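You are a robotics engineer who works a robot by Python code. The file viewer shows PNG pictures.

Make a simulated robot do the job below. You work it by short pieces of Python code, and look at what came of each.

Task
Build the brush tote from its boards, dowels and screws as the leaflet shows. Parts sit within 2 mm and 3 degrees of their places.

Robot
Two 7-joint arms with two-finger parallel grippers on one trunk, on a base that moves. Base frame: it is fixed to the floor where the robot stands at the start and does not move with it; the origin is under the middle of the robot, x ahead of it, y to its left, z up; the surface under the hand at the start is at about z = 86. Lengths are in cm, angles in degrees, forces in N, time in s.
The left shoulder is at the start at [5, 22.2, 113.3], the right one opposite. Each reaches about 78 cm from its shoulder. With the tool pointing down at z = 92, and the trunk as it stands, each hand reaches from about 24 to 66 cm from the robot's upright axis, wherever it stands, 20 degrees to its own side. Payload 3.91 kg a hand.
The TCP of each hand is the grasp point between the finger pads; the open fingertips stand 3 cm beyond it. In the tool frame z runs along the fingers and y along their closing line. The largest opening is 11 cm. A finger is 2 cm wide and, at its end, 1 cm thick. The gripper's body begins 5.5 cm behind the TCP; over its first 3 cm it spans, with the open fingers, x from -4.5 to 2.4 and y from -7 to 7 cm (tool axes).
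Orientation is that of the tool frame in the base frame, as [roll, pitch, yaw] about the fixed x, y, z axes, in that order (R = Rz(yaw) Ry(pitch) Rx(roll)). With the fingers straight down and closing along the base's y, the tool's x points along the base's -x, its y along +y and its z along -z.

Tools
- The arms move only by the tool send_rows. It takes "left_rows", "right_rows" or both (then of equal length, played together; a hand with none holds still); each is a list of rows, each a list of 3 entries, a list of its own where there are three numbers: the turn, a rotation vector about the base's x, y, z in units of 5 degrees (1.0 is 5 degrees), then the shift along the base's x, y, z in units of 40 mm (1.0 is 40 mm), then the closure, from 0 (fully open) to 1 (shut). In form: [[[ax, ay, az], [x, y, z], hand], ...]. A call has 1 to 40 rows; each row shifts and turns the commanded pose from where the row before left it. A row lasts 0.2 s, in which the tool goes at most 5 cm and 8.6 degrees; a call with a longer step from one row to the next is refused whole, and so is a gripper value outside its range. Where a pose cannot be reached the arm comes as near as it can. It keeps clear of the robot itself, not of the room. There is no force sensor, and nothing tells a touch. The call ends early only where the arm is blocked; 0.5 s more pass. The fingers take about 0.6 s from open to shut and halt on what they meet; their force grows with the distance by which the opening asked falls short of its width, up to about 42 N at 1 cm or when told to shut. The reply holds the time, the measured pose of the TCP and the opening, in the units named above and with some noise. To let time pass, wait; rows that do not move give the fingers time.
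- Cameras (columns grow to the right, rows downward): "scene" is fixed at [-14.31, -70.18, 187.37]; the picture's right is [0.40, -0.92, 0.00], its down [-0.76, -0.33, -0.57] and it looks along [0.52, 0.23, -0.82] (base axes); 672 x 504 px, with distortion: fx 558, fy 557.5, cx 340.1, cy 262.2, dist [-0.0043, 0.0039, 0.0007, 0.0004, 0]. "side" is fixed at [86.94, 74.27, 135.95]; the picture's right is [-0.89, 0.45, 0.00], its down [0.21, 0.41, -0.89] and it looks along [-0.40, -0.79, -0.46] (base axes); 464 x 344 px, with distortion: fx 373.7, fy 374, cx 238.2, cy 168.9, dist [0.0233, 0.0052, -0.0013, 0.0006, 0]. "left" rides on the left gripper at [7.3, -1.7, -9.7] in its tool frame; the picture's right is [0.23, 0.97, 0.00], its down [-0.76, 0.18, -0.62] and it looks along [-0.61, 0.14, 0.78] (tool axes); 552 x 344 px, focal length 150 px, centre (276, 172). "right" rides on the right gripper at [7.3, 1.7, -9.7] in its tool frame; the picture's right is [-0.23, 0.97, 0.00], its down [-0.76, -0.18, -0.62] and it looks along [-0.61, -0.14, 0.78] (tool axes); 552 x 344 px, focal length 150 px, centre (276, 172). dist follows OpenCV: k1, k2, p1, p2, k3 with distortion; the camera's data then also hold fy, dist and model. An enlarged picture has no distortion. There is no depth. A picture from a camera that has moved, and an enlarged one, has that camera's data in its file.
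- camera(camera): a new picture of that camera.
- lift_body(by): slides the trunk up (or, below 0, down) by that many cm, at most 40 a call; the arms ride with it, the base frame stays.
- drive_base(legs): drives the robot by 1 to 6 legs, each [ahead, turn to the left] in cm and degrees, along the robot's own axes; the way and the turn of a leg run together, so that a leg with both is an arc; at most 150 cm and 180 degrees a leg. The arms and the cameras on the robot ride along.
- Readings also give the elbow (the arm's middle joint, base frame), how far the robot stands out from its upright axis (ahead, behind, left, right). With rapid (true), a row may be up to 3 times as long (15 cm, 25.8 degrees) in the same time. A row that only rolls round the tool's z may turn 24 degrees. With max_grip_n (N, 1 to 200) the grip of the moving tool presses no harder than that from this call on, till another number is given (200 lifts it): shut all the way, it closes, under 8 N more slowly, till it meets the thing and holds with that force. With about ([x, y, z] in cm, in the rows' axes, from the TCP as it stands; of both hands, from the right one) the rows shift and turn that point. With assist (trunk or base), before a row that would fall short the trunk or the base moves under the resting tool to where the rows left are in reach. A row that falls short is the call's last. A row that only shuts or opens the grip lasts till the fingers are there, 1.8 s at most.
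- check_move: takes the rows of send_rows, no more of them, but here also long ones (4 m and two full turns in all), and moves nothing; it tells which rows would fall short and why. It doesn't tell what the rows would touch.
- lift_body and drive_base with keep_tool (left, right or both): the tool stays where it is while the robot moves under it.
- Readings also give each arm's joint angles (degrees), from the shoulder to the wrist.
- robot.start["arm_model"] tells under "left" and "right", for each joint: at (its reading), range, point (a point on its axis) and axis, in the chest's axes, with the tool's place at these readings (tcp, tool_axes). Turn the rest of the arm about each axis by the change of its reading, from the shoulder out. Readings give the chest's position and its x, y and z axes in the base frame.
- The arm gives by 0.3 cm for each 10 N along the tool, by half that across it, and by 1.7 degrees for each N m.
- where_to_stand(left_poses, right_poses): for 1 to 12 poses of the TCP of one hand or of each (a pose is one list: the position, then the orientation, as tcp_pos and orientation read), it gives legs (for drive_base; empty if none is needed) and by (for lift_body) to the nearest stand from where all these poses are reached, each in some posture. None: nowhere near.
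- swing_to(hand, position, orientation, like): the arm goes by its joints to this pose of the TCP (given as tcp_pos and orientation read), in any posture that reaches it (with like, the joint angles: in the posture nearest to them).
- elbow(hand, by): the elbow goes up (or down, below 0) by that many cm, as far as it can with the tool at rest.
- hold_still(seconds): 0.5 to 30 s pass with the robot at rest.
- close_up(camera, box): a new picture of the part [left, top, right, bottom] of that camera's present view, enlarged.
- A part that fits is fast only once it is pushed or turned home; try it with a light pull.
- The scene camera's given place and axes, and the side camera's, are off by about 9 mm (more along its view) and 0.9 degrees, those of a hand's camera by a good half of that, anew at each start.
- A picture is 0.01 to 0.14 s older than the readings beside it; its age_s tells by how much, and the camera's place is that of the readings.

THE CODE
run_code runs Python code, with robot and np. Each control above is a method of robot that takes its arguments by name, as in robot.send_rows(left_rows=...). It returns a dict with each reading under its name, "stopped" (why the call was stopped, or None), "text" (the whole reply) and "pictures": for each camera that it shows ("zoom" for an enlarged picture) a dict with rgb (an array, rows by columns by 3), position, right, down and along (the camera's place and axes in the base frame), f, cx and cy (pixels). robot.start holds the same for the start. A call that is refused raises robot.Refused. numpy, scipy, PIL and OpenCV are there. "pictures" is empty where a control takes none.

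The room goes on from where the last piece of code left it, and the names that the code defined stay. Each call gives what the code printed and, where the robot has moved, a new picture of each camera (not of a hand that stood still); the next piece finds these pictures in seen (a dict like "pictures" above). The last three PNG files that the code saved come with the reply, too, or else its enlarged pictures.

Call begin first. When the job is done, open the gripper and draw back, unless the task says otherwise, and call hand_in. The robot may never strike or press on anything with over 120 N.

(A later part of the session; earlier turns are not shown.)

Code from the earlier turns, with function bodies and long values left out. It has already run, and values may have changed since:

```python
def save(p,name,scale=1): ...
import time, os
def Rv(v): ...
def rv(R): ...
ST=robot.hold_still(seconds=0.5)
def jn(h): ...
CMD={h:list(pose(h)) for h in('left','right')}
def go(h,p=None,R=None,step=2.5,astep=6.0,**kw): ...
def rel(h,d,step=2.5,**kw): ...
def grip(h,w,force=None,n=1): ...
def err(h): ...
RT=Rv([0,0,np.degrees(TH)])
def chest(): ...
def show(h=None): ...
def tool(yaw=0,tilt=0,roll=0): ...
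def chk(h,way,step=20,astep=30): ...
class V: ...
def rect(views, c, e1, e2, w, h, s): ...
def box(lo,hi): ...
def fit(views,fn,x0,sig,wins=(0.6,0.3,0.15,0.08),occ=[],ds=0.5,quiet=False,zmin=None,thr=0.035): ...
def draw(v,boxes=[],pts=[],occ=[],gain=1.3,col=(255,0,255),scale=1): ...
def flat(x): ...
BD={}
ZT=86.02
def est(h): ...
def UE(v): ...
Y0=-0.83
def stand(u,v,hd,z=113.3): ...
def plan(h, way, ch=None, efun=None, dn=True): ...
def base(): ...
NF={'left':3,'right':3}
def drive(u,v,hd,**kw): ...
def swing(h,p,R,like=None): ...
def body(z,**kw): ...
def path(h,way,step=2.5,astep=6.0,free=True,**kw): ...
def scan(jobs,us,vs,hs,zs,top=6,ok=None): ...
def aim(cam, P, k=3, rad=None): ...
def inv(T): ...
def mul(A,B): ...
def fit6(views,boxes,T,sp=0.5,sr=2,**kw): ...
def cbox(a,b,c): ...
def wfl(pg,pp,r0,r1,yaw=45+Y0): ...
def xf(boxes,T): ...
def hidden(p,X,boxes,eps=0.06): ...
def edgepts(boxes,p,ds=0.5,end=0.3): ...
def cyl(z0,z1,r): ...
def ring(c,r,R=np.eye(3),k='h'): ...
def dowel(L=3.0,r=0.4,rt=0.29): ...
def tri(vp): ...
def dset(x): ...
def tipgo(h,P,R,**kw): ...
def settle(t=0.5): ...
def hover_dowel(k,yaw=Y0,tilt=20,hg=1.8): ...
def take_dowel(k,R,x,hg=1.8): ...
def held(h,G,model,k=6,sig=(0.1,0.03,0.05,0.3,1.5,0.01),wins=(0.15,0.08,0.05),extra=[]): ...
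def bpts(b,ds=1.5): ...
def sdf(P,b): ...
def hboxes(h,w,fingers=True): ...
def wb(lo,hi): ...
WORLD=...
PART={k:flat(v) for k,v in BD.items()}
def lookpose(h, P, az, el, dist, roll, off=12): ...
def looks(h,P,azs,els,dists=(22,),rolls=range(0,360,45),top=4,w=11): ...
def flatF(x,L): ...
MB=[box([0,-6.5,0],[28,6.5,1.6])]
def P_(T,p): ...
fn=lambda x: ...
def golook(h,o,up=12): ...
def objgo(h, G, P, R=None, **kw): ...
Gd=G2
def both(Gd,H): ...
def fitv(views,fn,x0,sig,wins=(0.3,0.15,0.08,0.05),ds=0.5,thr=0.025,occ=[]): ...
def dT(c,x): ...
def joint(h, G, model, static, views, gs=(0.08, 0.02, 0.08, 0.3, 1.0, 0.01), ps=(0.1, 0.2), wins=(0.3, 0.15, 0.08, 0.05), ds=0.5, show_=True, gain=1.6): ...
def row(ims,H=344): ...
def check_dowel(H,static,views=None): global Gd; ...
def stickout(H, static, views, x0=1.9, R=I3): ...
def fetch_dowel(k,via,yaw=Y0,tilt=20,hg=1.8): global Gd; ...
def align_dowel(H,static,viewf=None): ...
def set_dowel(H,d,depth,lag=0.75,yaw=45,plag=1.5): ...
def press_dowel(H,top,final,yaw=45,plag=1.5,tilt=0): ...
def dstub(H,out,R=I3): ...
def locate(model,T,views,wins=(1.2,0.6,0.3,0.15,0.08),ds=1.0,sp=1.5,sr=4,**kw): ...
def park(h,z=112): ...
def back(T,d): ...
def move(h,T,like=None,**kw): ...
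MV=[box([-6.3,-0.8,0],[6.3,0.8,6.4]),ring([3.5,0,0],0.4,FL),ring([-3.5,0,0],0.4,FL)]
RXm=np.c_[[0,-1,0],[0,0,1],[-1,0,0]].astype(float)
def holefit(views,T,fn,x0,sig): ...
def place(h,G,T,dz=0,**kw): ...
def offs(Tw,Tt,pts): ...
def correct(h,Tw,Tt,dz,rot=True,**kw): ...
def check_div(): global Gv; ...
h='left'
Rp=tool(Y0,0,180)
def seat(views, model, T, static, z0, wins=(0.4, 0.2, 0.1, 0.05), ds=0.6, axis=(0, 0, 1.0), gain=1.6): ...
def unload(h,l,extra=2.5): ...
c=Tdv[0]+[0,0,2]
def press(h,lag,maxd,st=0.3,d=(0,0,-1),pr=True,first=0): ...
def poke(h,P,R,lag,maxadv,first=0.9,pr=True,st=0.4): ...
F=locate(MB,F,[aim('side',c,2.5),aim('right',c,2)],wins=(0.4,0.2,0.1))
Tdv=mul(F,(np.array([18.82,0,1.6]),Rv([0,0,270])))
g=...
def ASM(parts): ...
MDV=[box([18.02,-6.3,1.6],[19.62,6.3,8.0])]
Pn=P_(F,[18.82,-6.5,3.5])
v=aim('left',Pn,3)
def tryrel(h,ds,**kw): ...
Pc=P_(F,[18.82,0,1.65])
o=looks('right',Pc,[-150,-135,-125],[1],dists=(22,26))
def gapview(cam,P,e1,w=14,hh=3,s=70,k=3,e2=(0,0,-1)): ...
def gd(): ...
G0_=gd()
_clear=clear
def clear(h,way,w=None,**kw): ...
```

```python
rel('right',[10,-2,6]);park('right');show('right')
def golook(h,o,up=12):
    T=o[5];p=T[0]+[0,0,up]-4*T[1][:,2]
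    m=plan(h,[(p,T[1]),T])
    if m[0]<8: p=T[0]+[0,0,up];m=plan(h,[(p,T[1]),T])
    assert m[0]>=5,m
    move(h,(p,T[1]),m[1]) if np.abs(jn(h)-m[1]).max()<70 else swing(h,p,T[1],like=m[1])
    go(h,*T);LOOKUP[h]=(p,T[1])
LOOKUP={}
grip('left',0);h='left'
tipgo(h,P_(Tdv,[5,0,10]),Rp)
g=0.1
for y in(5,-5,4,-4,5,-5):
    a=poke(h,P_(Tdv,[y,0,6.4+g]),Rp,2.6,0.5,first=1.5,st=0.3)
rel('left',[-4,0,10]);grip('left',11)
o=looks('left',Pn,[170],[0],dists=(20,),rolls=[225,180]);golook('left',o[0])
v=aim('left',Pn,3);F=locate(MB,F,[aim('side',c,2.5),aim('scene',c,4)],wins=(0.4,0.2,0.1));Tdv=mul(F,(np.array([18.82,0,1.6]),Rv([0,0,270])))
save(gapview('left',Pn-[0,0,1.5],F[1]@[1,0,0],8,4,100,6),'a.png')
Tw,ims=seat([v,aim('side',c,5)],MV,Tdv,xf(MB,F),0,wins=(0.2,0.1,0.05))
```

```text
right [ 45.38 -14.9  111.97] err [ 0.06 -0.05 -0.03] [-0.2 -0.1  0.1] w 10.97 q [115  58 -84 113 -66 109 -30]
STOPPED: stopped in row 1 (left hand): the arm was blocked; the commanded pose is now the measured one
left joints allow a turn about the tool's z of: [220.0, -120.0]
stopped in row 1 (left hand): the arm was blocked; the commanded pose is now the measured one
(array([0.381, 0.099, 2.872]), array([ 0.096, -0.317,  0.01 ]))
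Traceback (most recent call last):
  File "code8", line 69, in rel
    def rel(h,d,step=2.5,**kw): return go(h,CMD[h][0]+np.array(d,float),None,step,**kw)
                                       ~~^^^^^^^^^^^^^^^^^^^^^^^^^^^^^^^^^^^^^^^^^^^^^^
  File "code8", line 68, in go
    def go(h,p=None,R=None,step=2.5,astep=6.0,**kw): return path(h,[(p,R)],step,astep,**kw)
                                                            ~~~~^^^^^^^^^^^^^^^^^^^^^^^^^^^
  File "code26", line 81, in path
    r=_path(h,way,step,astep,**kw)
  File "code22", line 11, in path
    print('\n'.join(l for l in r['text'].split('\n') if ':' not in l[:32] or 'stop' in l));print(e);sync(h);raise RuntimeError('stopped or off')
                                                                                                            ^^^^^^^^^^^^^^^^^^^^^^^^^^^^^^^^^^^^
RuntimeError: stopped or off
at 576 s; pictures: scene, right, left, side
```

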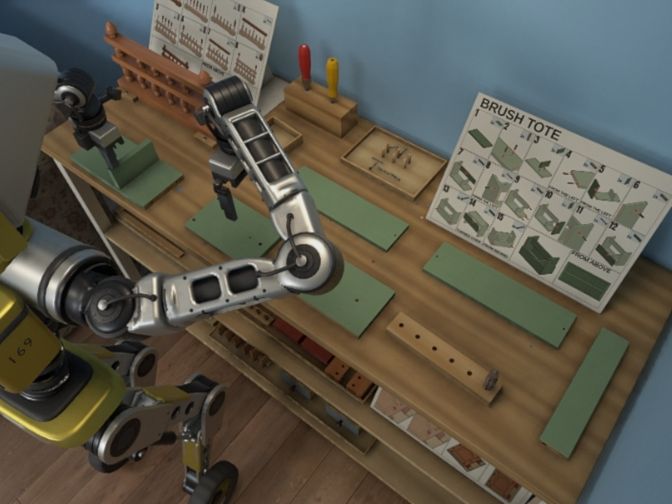

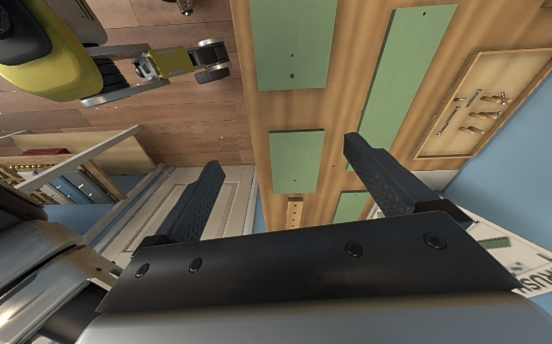

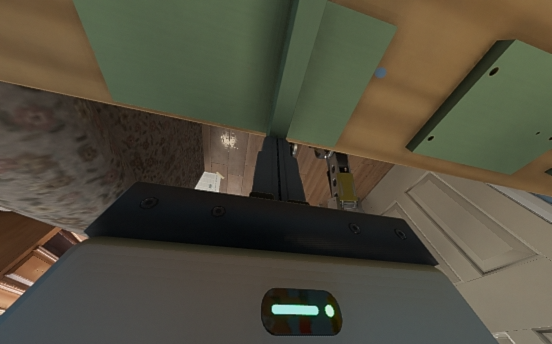

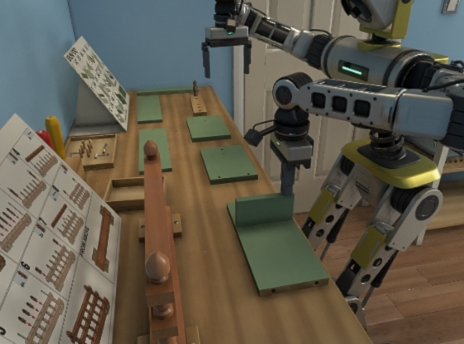

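```python
NF['left']=0;rel('left',[0,0,1.5],free=True);rel('left',[0,0,0.5]);show('left')
def press(h,lag,maxd,st=0.3,d=(0,0,-1),pr=True,first=0):
    d=np.array(d,float);e0=np.clip(-err(h)[0]@d,-0.15,0.15);tot=0;log=[];l=0
    while tot<maxd-1e-6:
        s=min(st if tot>0 or not first else first,maxd-tot,max(lag+0.1-l,0.1));rel(h,d*s,step=0.35,free=False,tol=4.5,check=False);tot+=s;l=-err(h)[0]@d-e0
        log.append((round(tot-l,2),round(l,2)))
        if l>lag: break
    if pr: print(' (adv,lag)',' '.join('%.2f,%.2f'%a for a in log))
    return log
for y in(-5,4,-4,5,-5):
    a=poke(h,P_(Tdv,[y,0,6.4+g]),Rp,2.4,0.5,first=1.5,st=0.4)
rel('left',[-4,0,10]);grip('left',11)
o=looks('left',Pn,[170],[0],dists=(20,),rolls=[225,180]);golook('left',o[0])
v=aim('left',Pn,3);F=locate(MB,F,[aim('side',c,2.5),aim('scene',c,4)],wins=(0.4,0.2,0.1));Tdv=mul(F,(np.array([18.82,0,1.6]),Rv([0,0,270])))
Tw,ims=seat([v,aim('side',c,5)],MV,Tdv,xf(MB,F),0,wins=(0.2,0.1,0.05))
save(gapview('left',Pn-[0,0,1.5],F[1]@[1,0,0],8,4,100,6),'a.png')
```

```text
left [42.22 27.94 98.7 ] err [-0.04 -0.02 -0.18] [ 0. -0.  0.] w 0.0 q [102  50 -96 115 -82  90  55]
 (adv,lag) 0.22,1.28 0.24,1.66 0.26,2.04 0.27,2.43
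 (adv,lag) 0.31,1.19 0.31,1.59 0.32,1.98 0.33,2.37 0.34,2.49
 (adv,lag) 0.52,0.98 0.52,1.38 0.54,1.76 0.55,2.15 0.56,2.49
 (adv,lag) 0.40,1.10 0.42,1.48 0.44,1.86 0.56,2.14 0.56,2.50
 (adv,lag) 0.23,1.27 0.23,1.67 0.24,2.06 0.25,2.45
((170, 0, 20, 225), 26.0, np.float64(4.6), array([-40.,  62., -24., 118.,  51.,  48., 114.]))
Traceback (most recent call last):
  File "code76", line 14, in <module>
    o=looks('left',Pn,[170],[0],dists=(20,),rolls=[225,180]);golook('left',o[0])
                                                             ~~~~~~^^^^^^^^^^^^^
  File "code75", line 7, in golook
    assert m[0]>=5,m
           ^^^^^^^
AssertionError: (2.4, array([ -43.,   -0.,   29.,  142.,  -70.,   45., -127.]), array([-11.,  24.,  90.]))
at 616 s; pictures: scene, left, side
```

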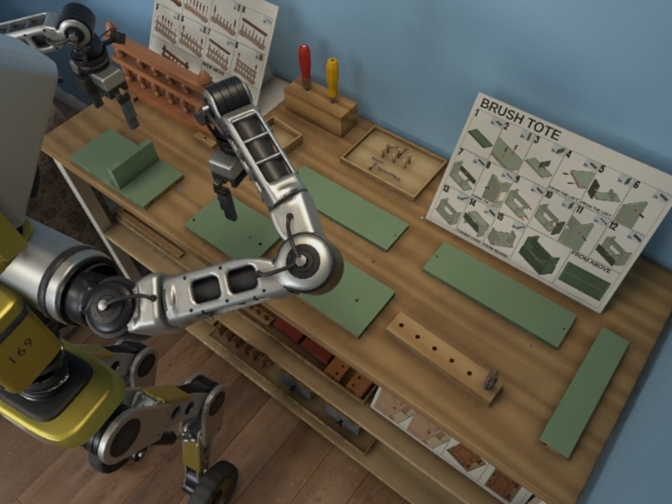

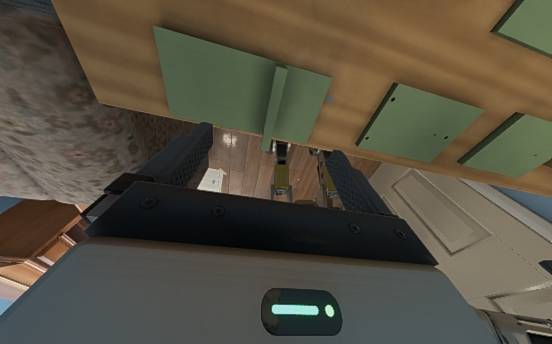

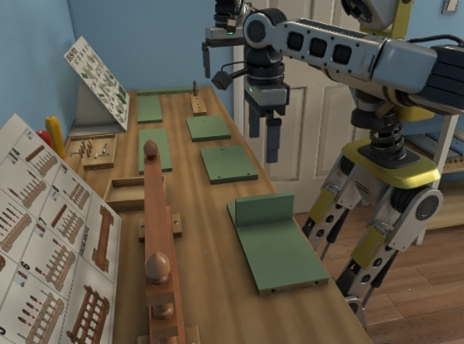

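```python
park('left');drive(-8,0.8,9.2)
o=looks('left',Pn,[170,180],[0],dists=(18,));golook('left',o[0])
v=aim('left',Pn,3);F=locate(MB,F,[aim('side',c,2.5),aim('scene',c,4)],wins=(0.4,0.2,0.1));Tdv=mul(F,(np.array([18.82,0,1.6]),Rv([0,0,270])))
Tw,ims=seat([v,aim('side',c,5)],MV,Tdv,xf(MB,F),0,wins=(0.2,0.1,0.05))
save(gapview('left',Pn-[0,0,1.5],F[1]@[1,0,0],8,4,100,6),'a.png')
```

```text
base [-8.1  1.1  8.9] [[-14.129461949642584, 0]]
((170, 0, 18, 225), 44.2, np.float64(3.2), array([  1.,  53., -38., 100.,  54.,  31., 124.]))
((180, 0, 18, 270), 31.1, np.float64(2.9), array([-15.,  39.,  -9., 113.,  39.,   2.,  86.]))
((180, 0, 18, 225), 39.0, np.float64(3.2), array([-14.,  29., -13., 105.,  28.,  15., 130.]))
((170, 0, 18, 135), 30.3, np.float64(2.8), array([ -16.,   21.,  -19.,  114., -102.,  -16.,  -19.]))
 fit [ 0.049 -0.023  0.122] n 133 med 0.029 sd [0.01 0.02 0.07]
 seat [-0.02 -0.06 -0.03] [-0.1  0.1 -0.1] n 243 med 0.005
Traceback (most recent call last):
  File "code77", line 6, in <module>
    save(gapview('left',Pn-[0,0,1.5],F[1]@[1,0,0],8,4,100,6),'a.png')
         ^^^^^^^
NameError: name 'gapview' is not defined
at 626 s; pictures: scene, right, left, side, t.png
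```

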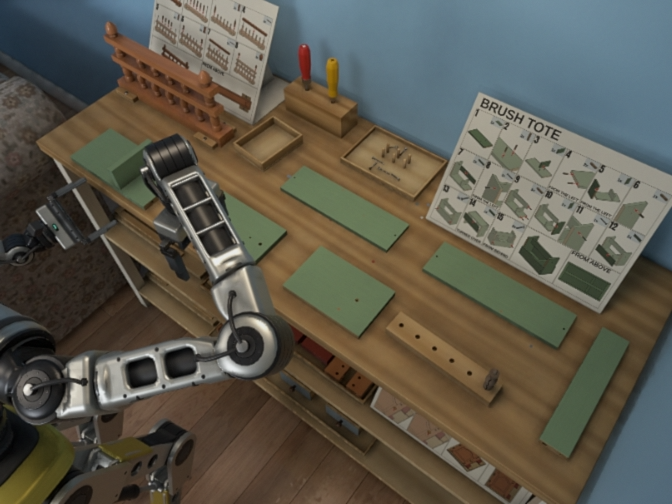

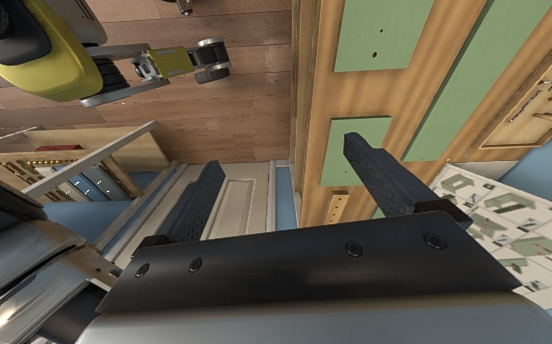

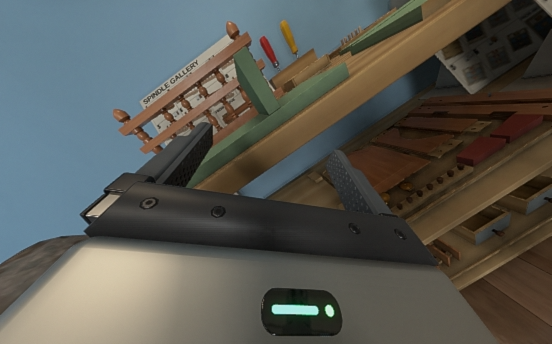

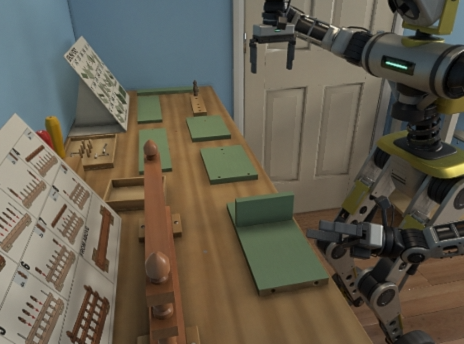

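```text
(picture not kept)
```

```python
def gapview(cam,P,e1,w=14,hh=3,s=70,k=3,e2=(0,0,-1)):
    v=aim(cam,P,k);im,_=rect(v,P,e1,e2,w,hh,s);return (im*1.7).clip(0,255).astype(np.uint8)
save(gapview('left',Pn-[0,0,1.5],F[1]@[1,0,0],8,4,100,6),'a.png')
PART['base']=xf(MB+MDV,F);h='left'
go(h,*LOOKUP[h])
F2=(np.array([UE(26)-5+6.5-0.2,12,ZT]),Rv([0,0,Y0+90]))
for Rg0 in(np.diag([1.,-1,-1])@Rv([0,0,90]),np.diag([1.,-1,-1])@Rv([0,0,-90])):
  for sg in(1,-1):
    Gt=(np.array([18.82,0,2.2+3]),Rg0);A=mul(F,Gt);B=mul(F2,Gt);up=np.array([0,0,5.])
    W=[(A[0]+3*up,A[1]),A,(A[0]+up,A[1]),(B[0]+up,A[1]),(B[0]+up,Rv([0,0,sg*90])@A[1]),(B[0]+up,B[1]),B,(B[0]+3*up,B[1])]
    print(sg,np.round(A[1][:,0]),plan(h,W))
```

```text
1 [-1.  0.  0.] (12.2, array([ 102.,   20.,  -89.,   49.,  -85.,  101., -160.]), array([ 20.,  36., 119.]))
-1 [-1.  0.  0.] (19.3, array([ 114.,   17., -120.,   49.,  122.,  -89.,   16.]), array([ 19.,  35., 124.]))
1 [ 1. -0.  0.] (12.1, array([ 102.,   20.,  -89.,   49.,   95., -101., -160.]), array([ 20.,  36., 119.]))
-1 [ 1. -0.  0.] (19.3, array([ 114.,   17., -120.,   49.,  -58.,   89.,   16.]), array([ 19.,  35., 124.]))
at 628 s; pictures: scene, left, side, t.png, a.png
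```

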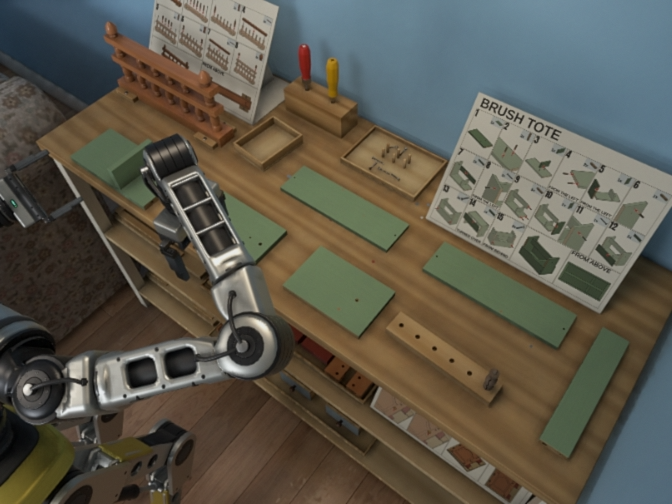

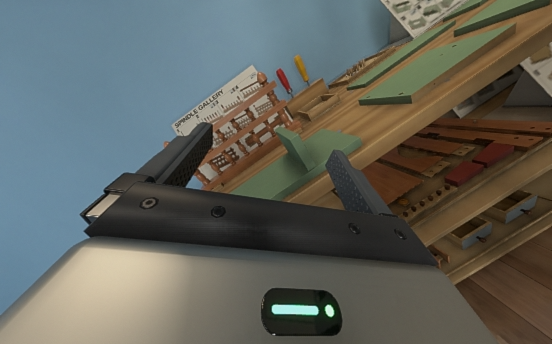

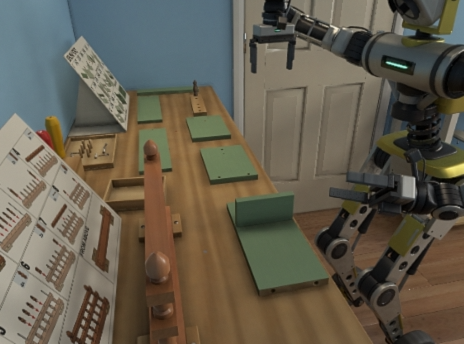

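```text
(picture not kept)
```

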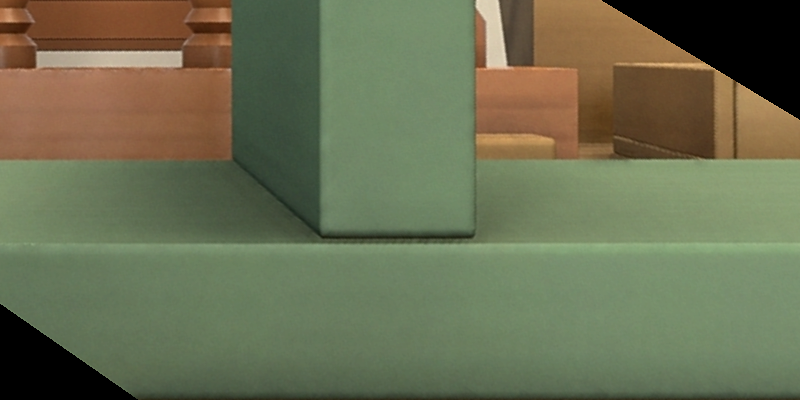

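```python
grip(h,4)
print(clear(h,W[1:],1.6,load=xf(MB+MDV,inv(Gt)),skip=['base','table'],lim=2.5))
tryrel(h,[[0,3,8],[0,3,4]])
swing(h,*W[0],like=[114,17,-120,49,-58,89,16]);print(chk(h,W))
go(h,*W[1],step=1.5);print(grip(h,0));Gb=mul(inv(est(h)),F)
go(h,*W[2],step=1,free=False);show(h)
Tw=fit6([aim('side',c,2.5),aim('scene',c,4)],MB+MDV,mul(est(h),Gb),sp=0.3,sr=2,ds=1)
path(h,W[3:6],step=1.5,astep=5,free=False);go(h,W[6][0]+[0,0,0.6],step=1,free=False);go(h,W[6][0]+[0,0,0.0],step=0.3,free=False);show(h)
grip(h,4);go(h,*W[7],step=1.5)
c=P_(F2,[14,0,2]);vs=[aim('side',c,2.5),aim('scene',c,4),aim(h,c,1.2)]
F=locate(MB+MDV,F2,vs);PART['base']=xf(MB+MDV,F);save(draw(vs[0],xf(MB+MDV,F)),'a.png')
```

```text
3.0
every row is in reach
1.57
left [47.01 27.68 96.29] err [ 0.   -0.11  0.07] [-0.3 -0.1 -0. ] w 1.57 q [ 105   20 -119   55  -64   79   20]
 fit [-0.025  0.089  0.06   0.013  0.118  0.028] n 202 med 0.016 sd [0.01 0.03 0.03 0.1  0.17 0.05]
left [40.67 30.7  91.08] err [-0.07 -0.12 -0.14] [-0.1 -0.1  0.2] w 1.57 q [  99   36 -110   78  -80   77 -150]
 fit [-0.02   0.042 -0.002] n 318 med 0.025 sd [0.01 0.01 0.05]
at 657 s; pictures: scene, left, side, t.png, a.png
```

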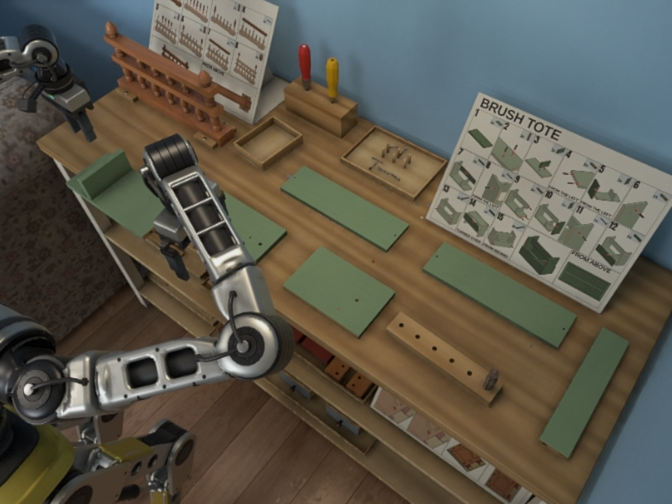

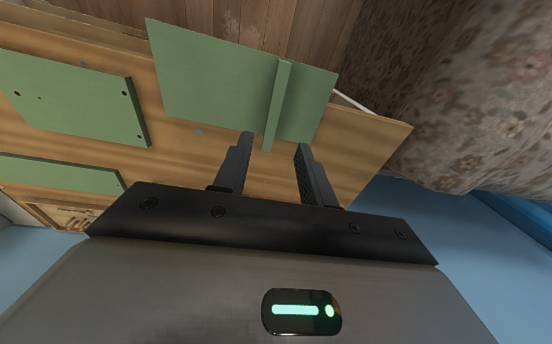

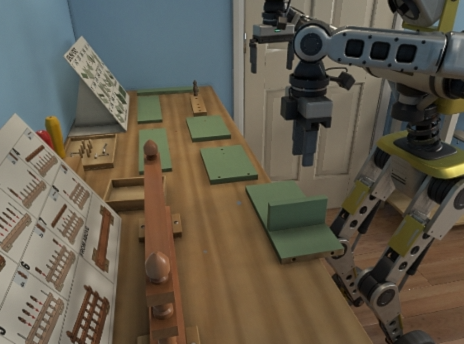

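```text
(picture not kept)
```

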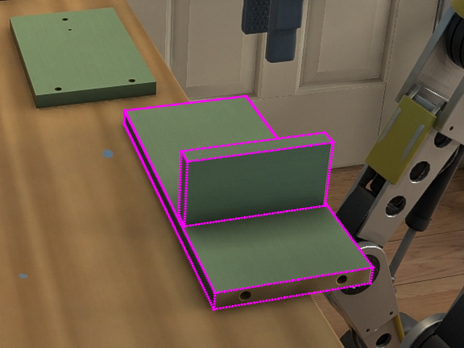

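```python
def Rtool(z,x): z=np.array(z,float);x=np.array(x,float);return np.c_[x,np.cross(z,x),z]
def standF(u,v,up,yaw=Y0):
    # tote standing on an end; (u,v) is the middle of the base's end face on the bench side; up=+1: left end up
    R=Rv([0,0,yaw])@(np.c_[[0,0,-1],[-1,0,0],[0,1,0]] if up>0 else np.c_[[0,0,1],[-1,0,0],[0,-1,0]]).astype(float)
    return np.array([u,v,ZT])-R@np.array([28 if up>0 else -1.6,0,0.8]),R
F4=standF(47.5,24,1);print(np.linalg.det(F4[1]))
def mid(A,B,dz): return (A[0]+B[0])/2+[0,0,dz],Rv(rv(B[1]@A[1].T)/2)@A[1]
def upz(T,dz): return T[0]+np.array([0,0,dz]),T[1]
for cx in(-1,1):
    Gt=(np.array([12,4.75,0.8]),Rtool([0,-1,0],[cx,0,0]));A=mul(F,Gt);B=mul(F4,Gt)
    W=[upz(back(A,8),8),back(A,8),A,(np.array([A[0][0],A[0][1],107]),A[1]),(np.array([B[0][0],B[0][1],107]),B[1]),B]
    H4=[P_(F4,[0,y,0.8]) for y in(4,-4)]
    for z in(113,118,123):
        s=stand(7.6,0,50,z)
        print(cx,z,plan('left',W,s))
        if cx>0:
          for yaw in(30,60,90):
            Ri=tool(yaw,20,180);print('   ',yaw,plan('right',[([70,-15,112],tool(10,20,180)),(H4[1]+[0,0,9],Ri),(H4[1]+[0,0,4],Ri),(H4[0]+[0,0,4],Ri)],s)[:2],plan('right',[(H4[0]+[0,0,7],tool(yaw,0,180)),(H4[1]+[0,0,4],tool(yaw,0,180))],s)[:2])
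print(plan('right',[([80,-18,100],tool(0,20,180)),([88.5,-20.5,91.2],tool(0,20,180)),([86.5,-23.8,91.2],tool(0,20,180))],stand(7.6,0,50,120)))
```

```text
0.9999999999999999
-1 113 (5.4, array([  67.,   44., -119.,  139.,  -56.,  -55., -163.]), array([ -8.,  46., 103.]))
-1 118 (9.4, array([ -4.,  38., -51., 130., 142.,  11., -32.]), array([-20.,  29.,  94.]))
-1 123 (14.9, array([ -9.,  34., -47., 120.,  74.,   3.,  31.]), array([-20.,  26.,  98.]))
1 113 (5.4, array([ -23.,   11.,  -25.,  139.,   48.,  -33., -132.]), array([-16.,  14.,  85.]))
    30 (-1.2, array([ 48., 120., -35., 102., -78.,  84.,  34.])) (19.2, array([ 149.,   22., -125.,   83.,  -37.,   94.,   66.]))
    60 (4.8, array([ 48., 120., -35., 102., -78.,  84.,  34.])) (19.2, array([ 149.,   22., -125.,   83.,  -37.,   94.,   36.]))
    90 (8.8, array([ 48., 120., -35., 102., -78.,  84.,  34.])) (19.2, array([ 149.,   22., -125.,   83.,  -37.,   94.,    6.]))
1 118 (9.4, array([  60.,   42., -121.,  130.,  114.,   55., -157.]), array([ -8.,  45., 106.]))
    30 (0.8, array([ 64., 115., -51., 107., -87.,  85.,  36.])) (24.0, array([ 143.,   26., -121.,   91.,  -44.,   89.,   71.]))
    60 (7.0, array([ 64., 115., -51., 107., -87.,  85.,  36.])) (24.0, array([ 143.,   26., -121.,   91.,  -44.,   89.,   41.]))
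    90 (11.1, array([ 64., 115., -51., 107., -87.,  85.,  36.])) (24.0, array([ 143.,   26., -121.,   91.,  -44.,   89.,   11.]))
1 123 (14.9, array([-14.,  30., -42., 120., -67.,   2., -11.]), array([-20.,  23.,  97.]))
    30 (4.2, array([ -54.,   68.,   79.,  110., -107.,  100.,   35.])) (27.4, array([ 135.,   30., -117.,   98.,  -52.,   85.,   77.]))
    60 (7.4, array([ 75., 114., -68., 110., -94.,  80.,  38.])) (27.4, array([ 135.,   30., -117.,   98.,  -52.,   85.,   47.]))
    90 (11.5, array([ 75., 114., -68., 110., -94.,  80.,  38.])) (27.4, array([ 135.,   30., -117.,   98.,  -52.,   85.,   17.]))
(39.5, array([101.,  20., 102.,  84.,  95.,  64., -57.]), array([ 54.,   2., 125.]))
at 657 s; pictures: none, as the robot has not moved
```

```python
def jobs4(u,v,cx,yaw=45):
    F4=standF(u,v,1);Gt=(np.array([12,4.75,0.8]),Rtool([0,-1,0],[cx,0,0]));A=mul(F,Gt);B=mul(F4,Gt)
    W=[back(A,8),A,(np.array([A[0][0],A[0][1],96]),A[1]),(np.array([B[0][0],B[0][1],107]),B[1]),B]
    H4=[P_(F4,[0,y,0.8]) for y in(4,-4)];Ri=tool(yaw,20,180)
    return [('right',[([86.5,-20.5,91.2],tool(0,20,180)),([80,-18,100],tool(0,20,180)),([68,0,120],tool(yaw/2,20,180)),(H4[1]+[0,0,7],Ri),(H4[0]+[0,0,4],Ri),(H4[0]+[0,0,4],tool(yaw,0,180))]),('left',W)]
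t0=time.time()
for u,v in((54,30),(50,36)):
    print(u,v);o=scan(jobs4(u,v,-1),[4,7.5],[-20,-10,0],[40,50,60],[115,122],top=4)
print(time.time()-t0)
```

```text
54 30
20.8 (7.5, 0, 40, 122) [(22.6, [47, 59, -32, 41, -122, 66, 13]), (20.8, [-5, 42, -60, 109, -117, -29, -133])]
20.6 (7.5, -10, 50, 122) [(20.6, [44, 72, -51, 55, -108, 61, 32]), (32.5, [29, 46, -85, 97, -117, -33, -112])]
12.9 (4, 0, 40, 115) [(12.9, [71, 49, -16, 15, -150, 71, -3]), (18.5, [59, 39, -127, 121, -69, -67, -150])]
12.6 (7.5, 0, 40, 115) [(16.7, [66, 69, -64, 48, -105, 68, 19]), (12.6, [54, 45, -127, 124, -76, -67, -151])]
50 36
17.2 (7.5, 0, 40, 122) [(17.2, [47, 59, -32, 41, -122, 66, 13]), (24.2, [-30, 16, -21, 109, -44, 21, 134])]
12.1 (4, 0, 50, 122) [(12.1, [43, 60, -1, 24, -139, 66, -2]), (31.5, [3, 30, -61, 101, 52, 16, 57])]
8.1 (7.5, 0, 40, 115) [(8.1, [66, 69, -64, 48, -105, 68, 19]), (12.6, [-22, 36, -37, 124, 64, 8, 38])]
6.6 (4, 0, 50, 115) [(6.6, [42, 68, -11, 36, -128, 75, 4]), (21.8, [58, 33, -121, 116, -69, -56, -149])]
5.108525991439819
at 657 s; pictures: none, as the robot has not moved
```

```python
park('left');drive(7.2,-9,49);body(122)
F4=standF(54,30,1);Gt=(np.array([12,4.75,0.8]),Rtool([0,-1,0],[-1,0,0]));A=mul(F,Gt);B=mul(F4,Gt)
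W=[upz(back(A,10),10),back(A,8),A,(np.array([A[0][0],A[0][1],96]),A[1]),(np.array([44,28,109]),A[1]),(np.array([B[0][0],B[0][1],107]),B[1]),B]
go('right',[55,-22,118],tool(20,10,150));show('right')
m=plan('left',W);print(m,clear('left',W[3:6],1.6,load=xf(MB+MDV,inv(Gt)),skip=['base'],lim=3))
grip('left',5.5);swing('left',*W[0],like=m[1]);print(chk('left',W))
go('left',*W[1]);show('left')
v=aim('left',P_(F,[12,5,0.8]),1.5);save(draw(v,xf(MB+MDV,F)),'a.png')
```

```text
base [ 7.4 -9.  49.2] [[0, -42.33761386655391], [18.3069030118033, 0], [0, 82.43761386655393]]
chest [  7.283  -9.151 121.74 ] [42.9, 29.3, 52.9, 52.7]
right [ 55.03 -22.01 118.17] err [ 0.02 -0.01  0.1 ] [ 0.   0.2 -0. ] w 10.97 q [ 81 117 -49 129 -72 106  15]
(22.4, array([ -1.,  48., -41., 122.,  33.,   5.,  90.]), array([-22.,  24., 101.])) 4.630568117765898
every row is in reach
left [27.82 24.21 86.78] err [-0.04 -0.02 -0.03] [ 0.2 -0.1 -0.1] w 5.45 q [  6  41 -56  98  29  21  90]
at 678 s; pictures: scene, right, left, side, t.png, a.png
```

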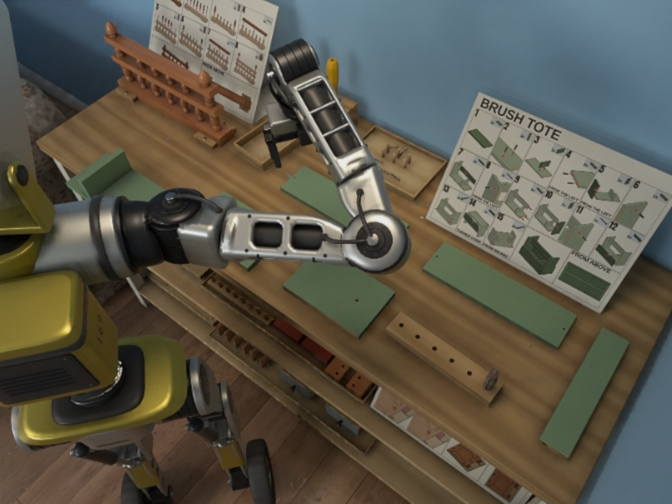

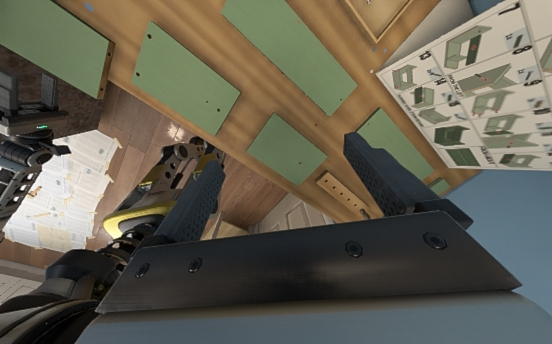

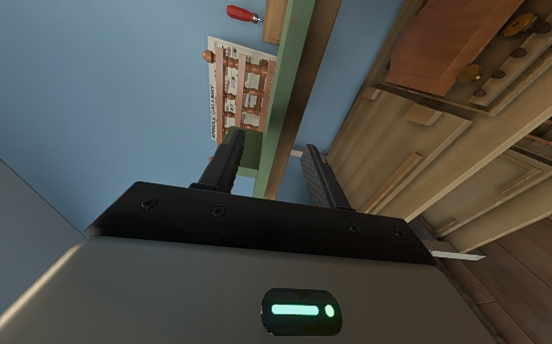

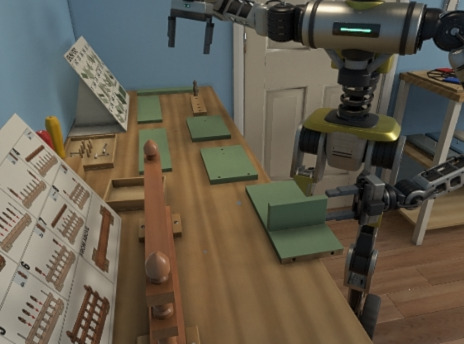

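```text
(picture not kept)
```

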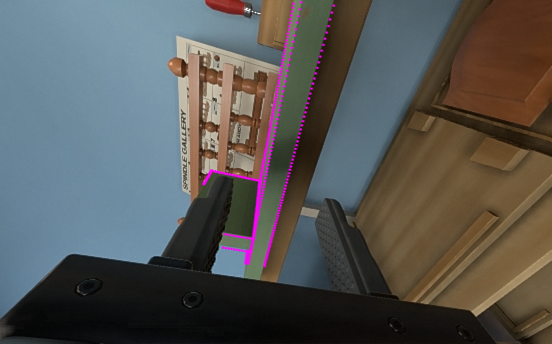

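```python
h='left';go(h,*W[2],step=1.2);print(grip(h,0));Gb=mul(inv(est(h)),F);MA=MB+MDV
rel(h,[0,0,3],step=1,free=False);path(h,W[3:6],step=2,astep=4,free=False)
place(h,Gb,F4,1.0,step=1.5,free=False);show(h)
del PART['base']
c=P_(F4,[14,0,2]);vs=[aim('side',c,2),aim('right',c,1.3),aim('left',c,1)]
Tw,Gb,ims=joint(h,Gb,MA,flat(BD['endA']),vs,gs=(0.15,0.03,0.15,0.3,1.5,0.3),ds=1)
offs(Tw,F4,[[28,6.5,0.8],[28,-6.5,0.8]]);save(row(ims),'a.png')
```

```text
1.57
left [ 49.12  30.04 103.08] err [-0.06 -0.01  0.03] [0.2 0.  0.1] w 1.58 q [ 26  -1 -25  84  66 -29 128]
 joint n 226 med 0.017 hand [-0.03 -0.01 -0.02 -0.12  0.05  0.01] grasp [ 0.02  0.    0.11 -0.17 -0.18 -0.09]
  off [-0.073 -0.036  1.046]  off [-0.074 -0.062  0.986]  rot [-0.06  0.26 -0.11]
at 692 s; pictures: scene, left, side, t.png, a.png
```

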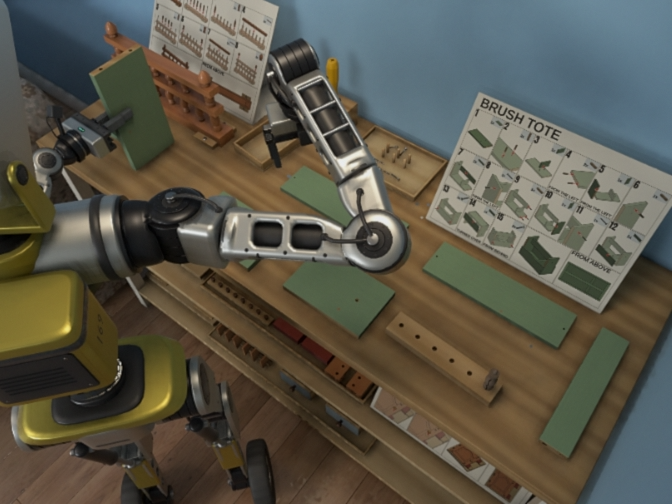

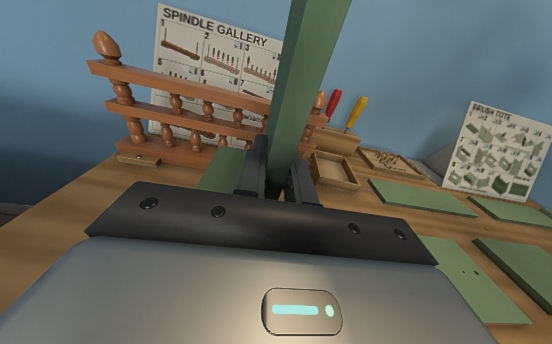

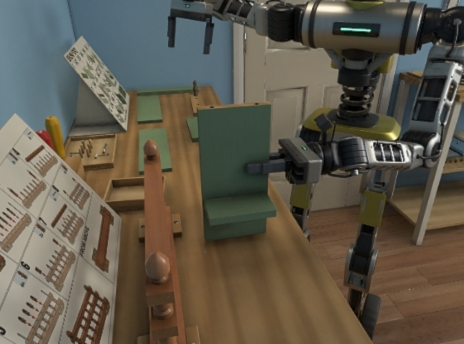

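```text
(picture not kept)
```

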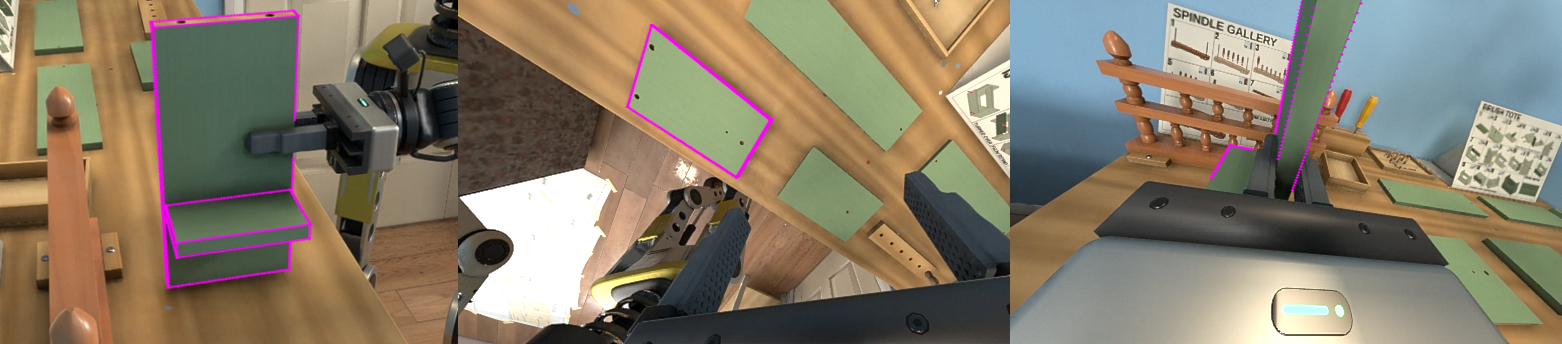

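```python
correct('left',Tw,F4,-0.12,step=0.3);show('left')
F=F4;PART['base']=xf(MA,F)
HL=[np.array([0,4,0.8]),np.array([0,-4,0.8])];HRt=[np.array([28,4,0.8]),np.array([28,-4,0.8])]
SL=MA+[ring(p,0.4,RXm) for p in HL]
fetch_dowel(4,[([72,-20,108],tool(5,20,180))])
Ri=tool(45,20,180);H=P_(F,HL[1])
w=[([80,-18,103],tool(0,20,180)),([68,0,122],tool(22,20,180)),(H+[-3,-3,10],Ri)];print(clear('right',[CMD['right']]+w,lim=3))
path('right',w);show()
def relocate(model,T,views,sp=0.3,sr=1.0,wins=(0.5,0.25,0.12,0.06),ds=0.8):
    c=P_(T,np.mean([b[0] for b in model],0));f=lambda x:mul(dT(c,x),T)
    x=fit(views,lambda x:xf(model,f(x)),np.zeros(6),[sp,sp,0.05,sr,sr,sr],wins=wins,ds=ds);return f(x)
vs=[aim('side',c,2),aim('right',H,2),aim('scene',c,3)]
F=relocate(SL,F,vs);save(row([draw(v,xf(SL,F)) for v in vs]),'a.png')
```

```text
left [ 49.17  30.15 102.02] err [-0.01  0.07  0.13] [-0.1 -0.1  0.2] w 1.59 q [ 25  -1 -26  83  68 -27 125]
 fit [-0.014 -0.008  0.   ] n 229 med 0.012 sd [0.01 0.01 0.03]
 fit [-0.033  0.009  0.001] n 50 med 0.005 sd [0.02 0.01 0.01]
dowel top in tool [ 0.5   -0.085  1.858]
w 0.61
 fit [-0.063  0.005 -0.008  0.01   0.603  0.   ] n 22 med 0.002 sd [0.05 0.02 0.05 0.28 0.95 0.01]
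3.829996561814694
left [ 49.17  30.13 102.02] err [-0.01  0.05  0.13] [ 0.1 -0.1  0.5] w 1.59 q [ 26   0 -27  82  69 -26 125]
right [ 54.92  27.06 124.13] err [-0.07  0.1   0.1 ] [ 0.4 -0.1  0.1] w 0.61 q [ 105   19  -75   63 -102  100   47]
 fit [-0.022  0.085  0.048  0.084 -0.313  0.902] n 358 med 0.026 sd [0.01 0.01 0.01 0.04 0.05 0.1 ]
at 708 s; pictures: scene, right, left, side, t.png, a.png
```

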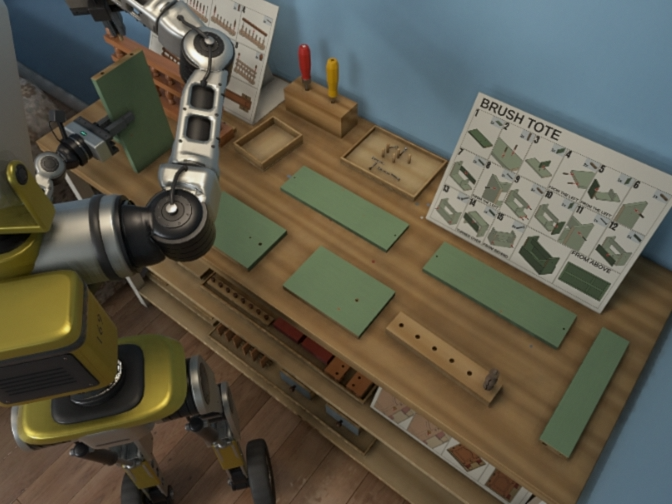

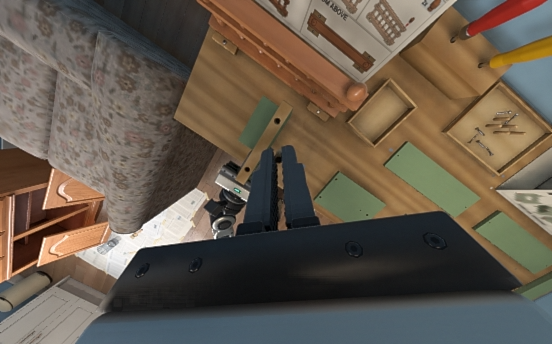

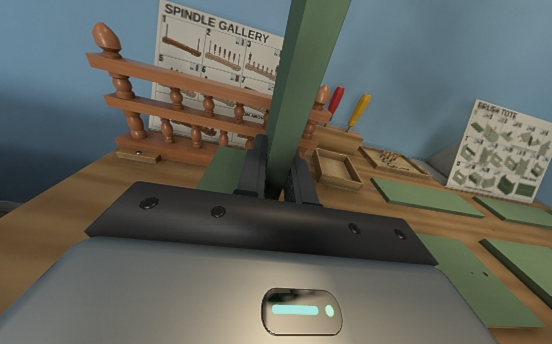

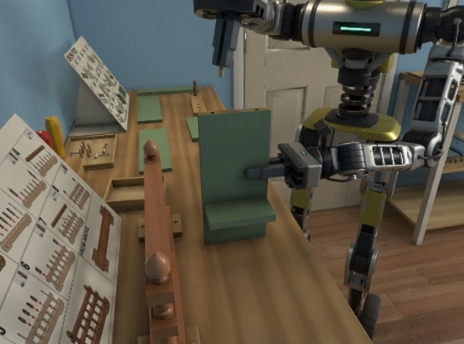

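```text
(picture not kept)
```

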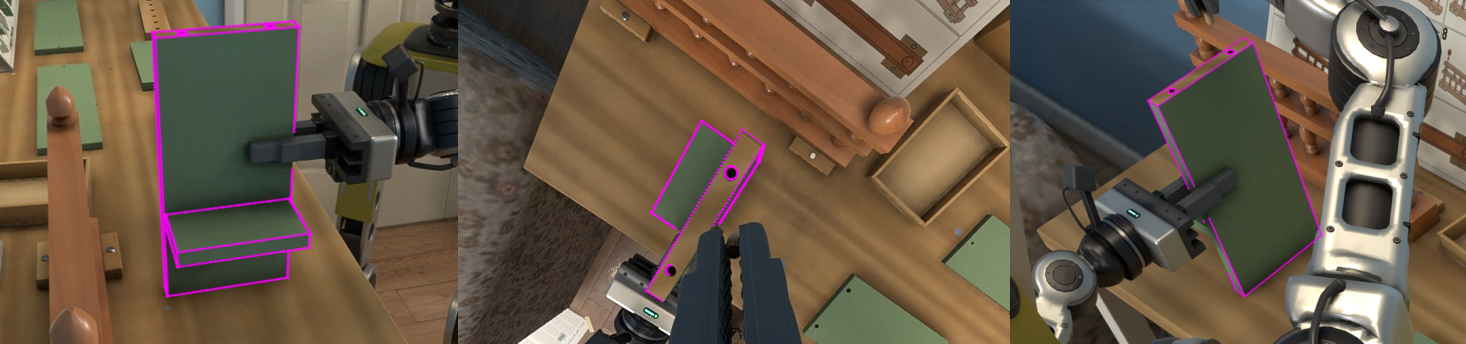

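```python
F=mul(dT(P_(F4,[14,0,0.8]),[0,0.08,0,0,0,0.6]),F4);H=P_(F,HL[1])
def vf(H): return lambda:[aim('side',H+[0,0,0],6),aim('right',H,3),aim('right',H+[0,0,2],6),aim('scene',H,6)]
d,ims=align_dowel(H,xf(SL,F),vf(H));save(row([ims[0],ims[1],ims[3]]),'a.png')
```

```text
joint n 448 med 0.007 hand [0.16 0.06 0.02 0.17 0.1  0.1 ] grasp [-0.04 -0.02  0.01 -0.01 -0.27 -0.  ]
 tip-hole [0.009 0.123 0.475] lean [-0.  -0.8]
 joint n 459 med 0.009 hand [ 0.1  -0.01  0.09  0.1   0.07 -0.2 ] grasp [-0.03 -0.01  0.05  0.02 -0.    0.  ]
 tip-hole [-0.053 -0.051  0.284] lean [-0.  -0.8]
 joint n 418 med 0.007 hand [-0.04  0.05  0.04  0.2   0.07 -0.09] grasp [-0.01 -0.01 -0.02  0.06 -0.35  0.  ]
 tip-hole [ 0.034 -0.044  0.174] lean [ 0.3 -0.7]
 joint n 456 med 0.007 hand [ 0.15 -0.01  0.05  0.17  0.18 -0.04] grasp [-0.03 -0.    0.07  0.02  0.29  0.  ]
 tip-hole [ 0.033 -0.055  0.289] lean [ 0.1 -0.8]
at 712 s; pictures: scene, right, left, side, t.png, a.png
```

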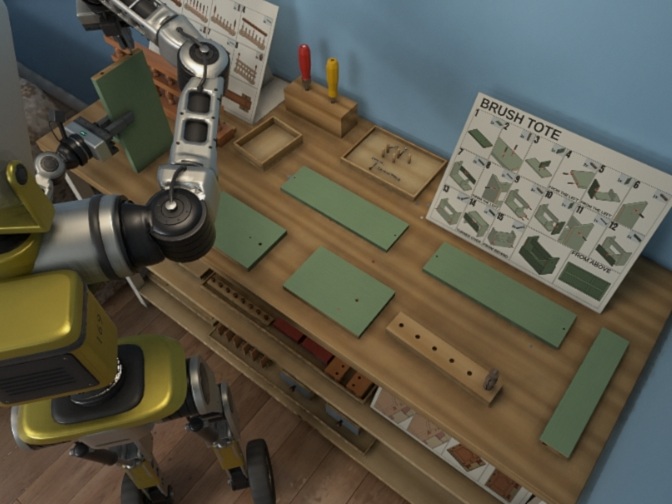

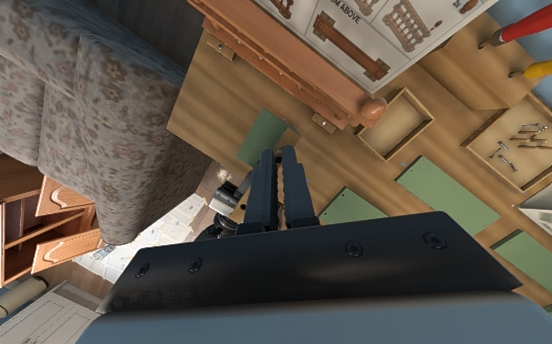

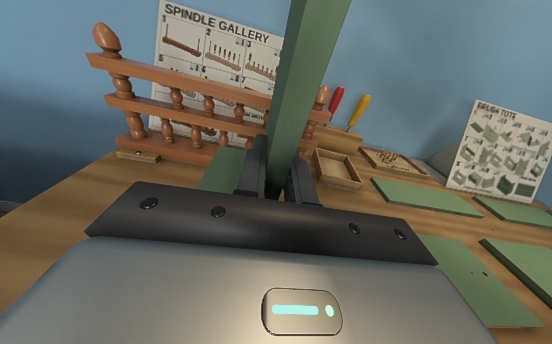

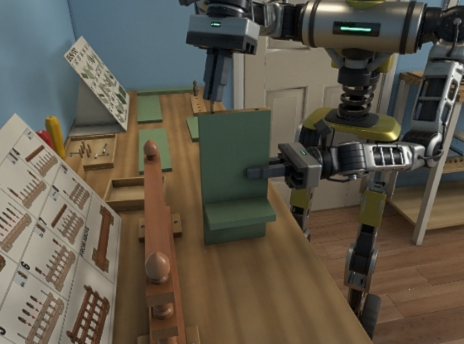

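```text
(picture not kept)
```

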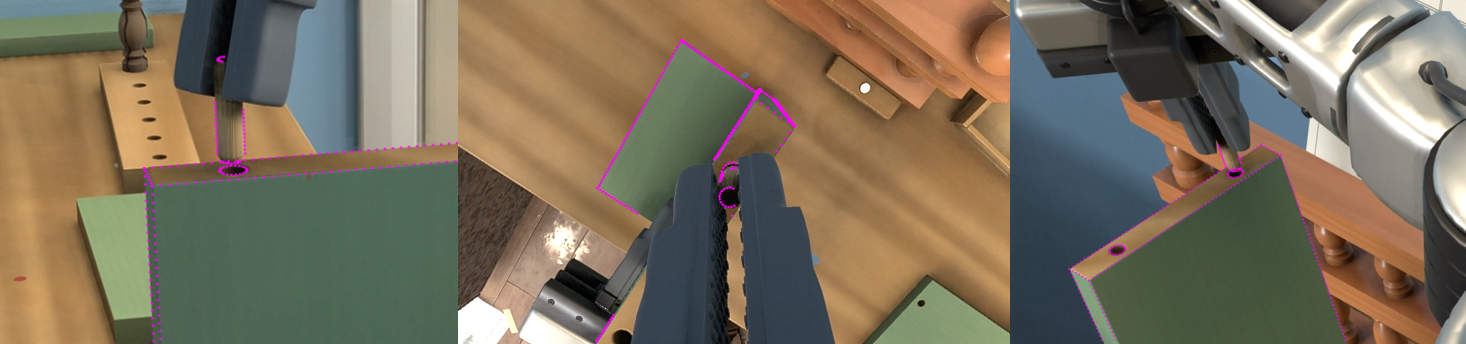

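```python
def align_dowel(H,static,viewf=None):
    h='right'
    objgo(h,Gd,H+[0,0,2.5]);objgo(h,Gd,H+[0,0,0.5],step=1)
    for i in range(4):
        Tw,ims=check_dowel(H,static,viewf() if viewf else None);d=H-Tw[0]
        assert np.hypot(*d[:2])<0.4
        if i==3 or (i>0 and np.hypot(*d[:2])<0.07): break
        rel(h,d*[0.85,0.85,1]+[0,0,0.25],free=False)
    return d*[0.6,0.6,1],ims
top=set_dowel(H,np.array([0,0,-0.25]),1.0,lag=0.6);show()
s,ims=stickout(H,xf(SL,F),[aim('side',H,6),aim('right',H,4),aim('scene',H,6)],top);save(row(ims),'a.png')
```

```text
(adv,lag) 0.39,-0.09 0.50,0.10 0.53,0.37 0.63,0.57 0.79,0.54 0.77,0.72
left [ 49.16  30.14 102.02] err [-0.02  0.07  0.13] [ 0.  -0.2  0.3] w 1.59 q [ 26   0 -27  82  69 -26 125]
right [ 57.16  29.23 121.33] err [-0.08 -0.12  0.07] [ 0.2 -0.1 -0.1] w 0.01 q [ 102   15  -77   54 -104   96   42]
 stands out 2.33 lean [-0.5  0.1] n 365 med 0.005
at 719 s; pictures: scene, right, side, t.png, a.png
```

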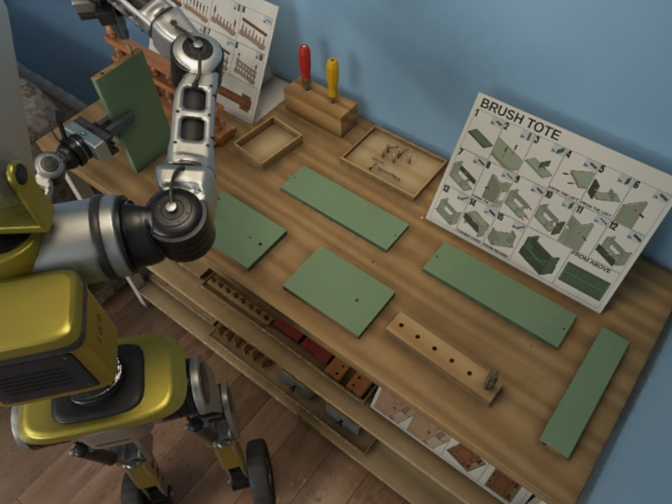

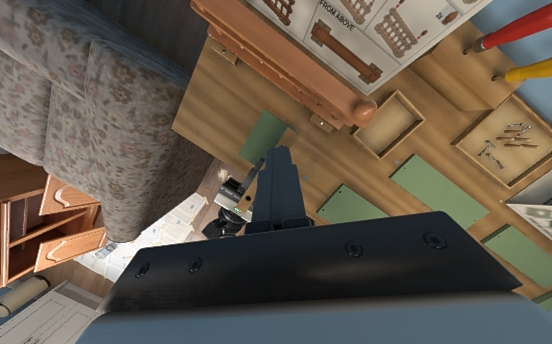

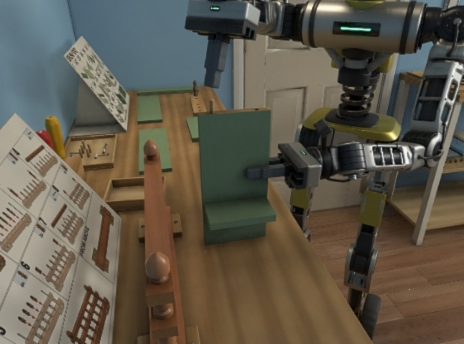

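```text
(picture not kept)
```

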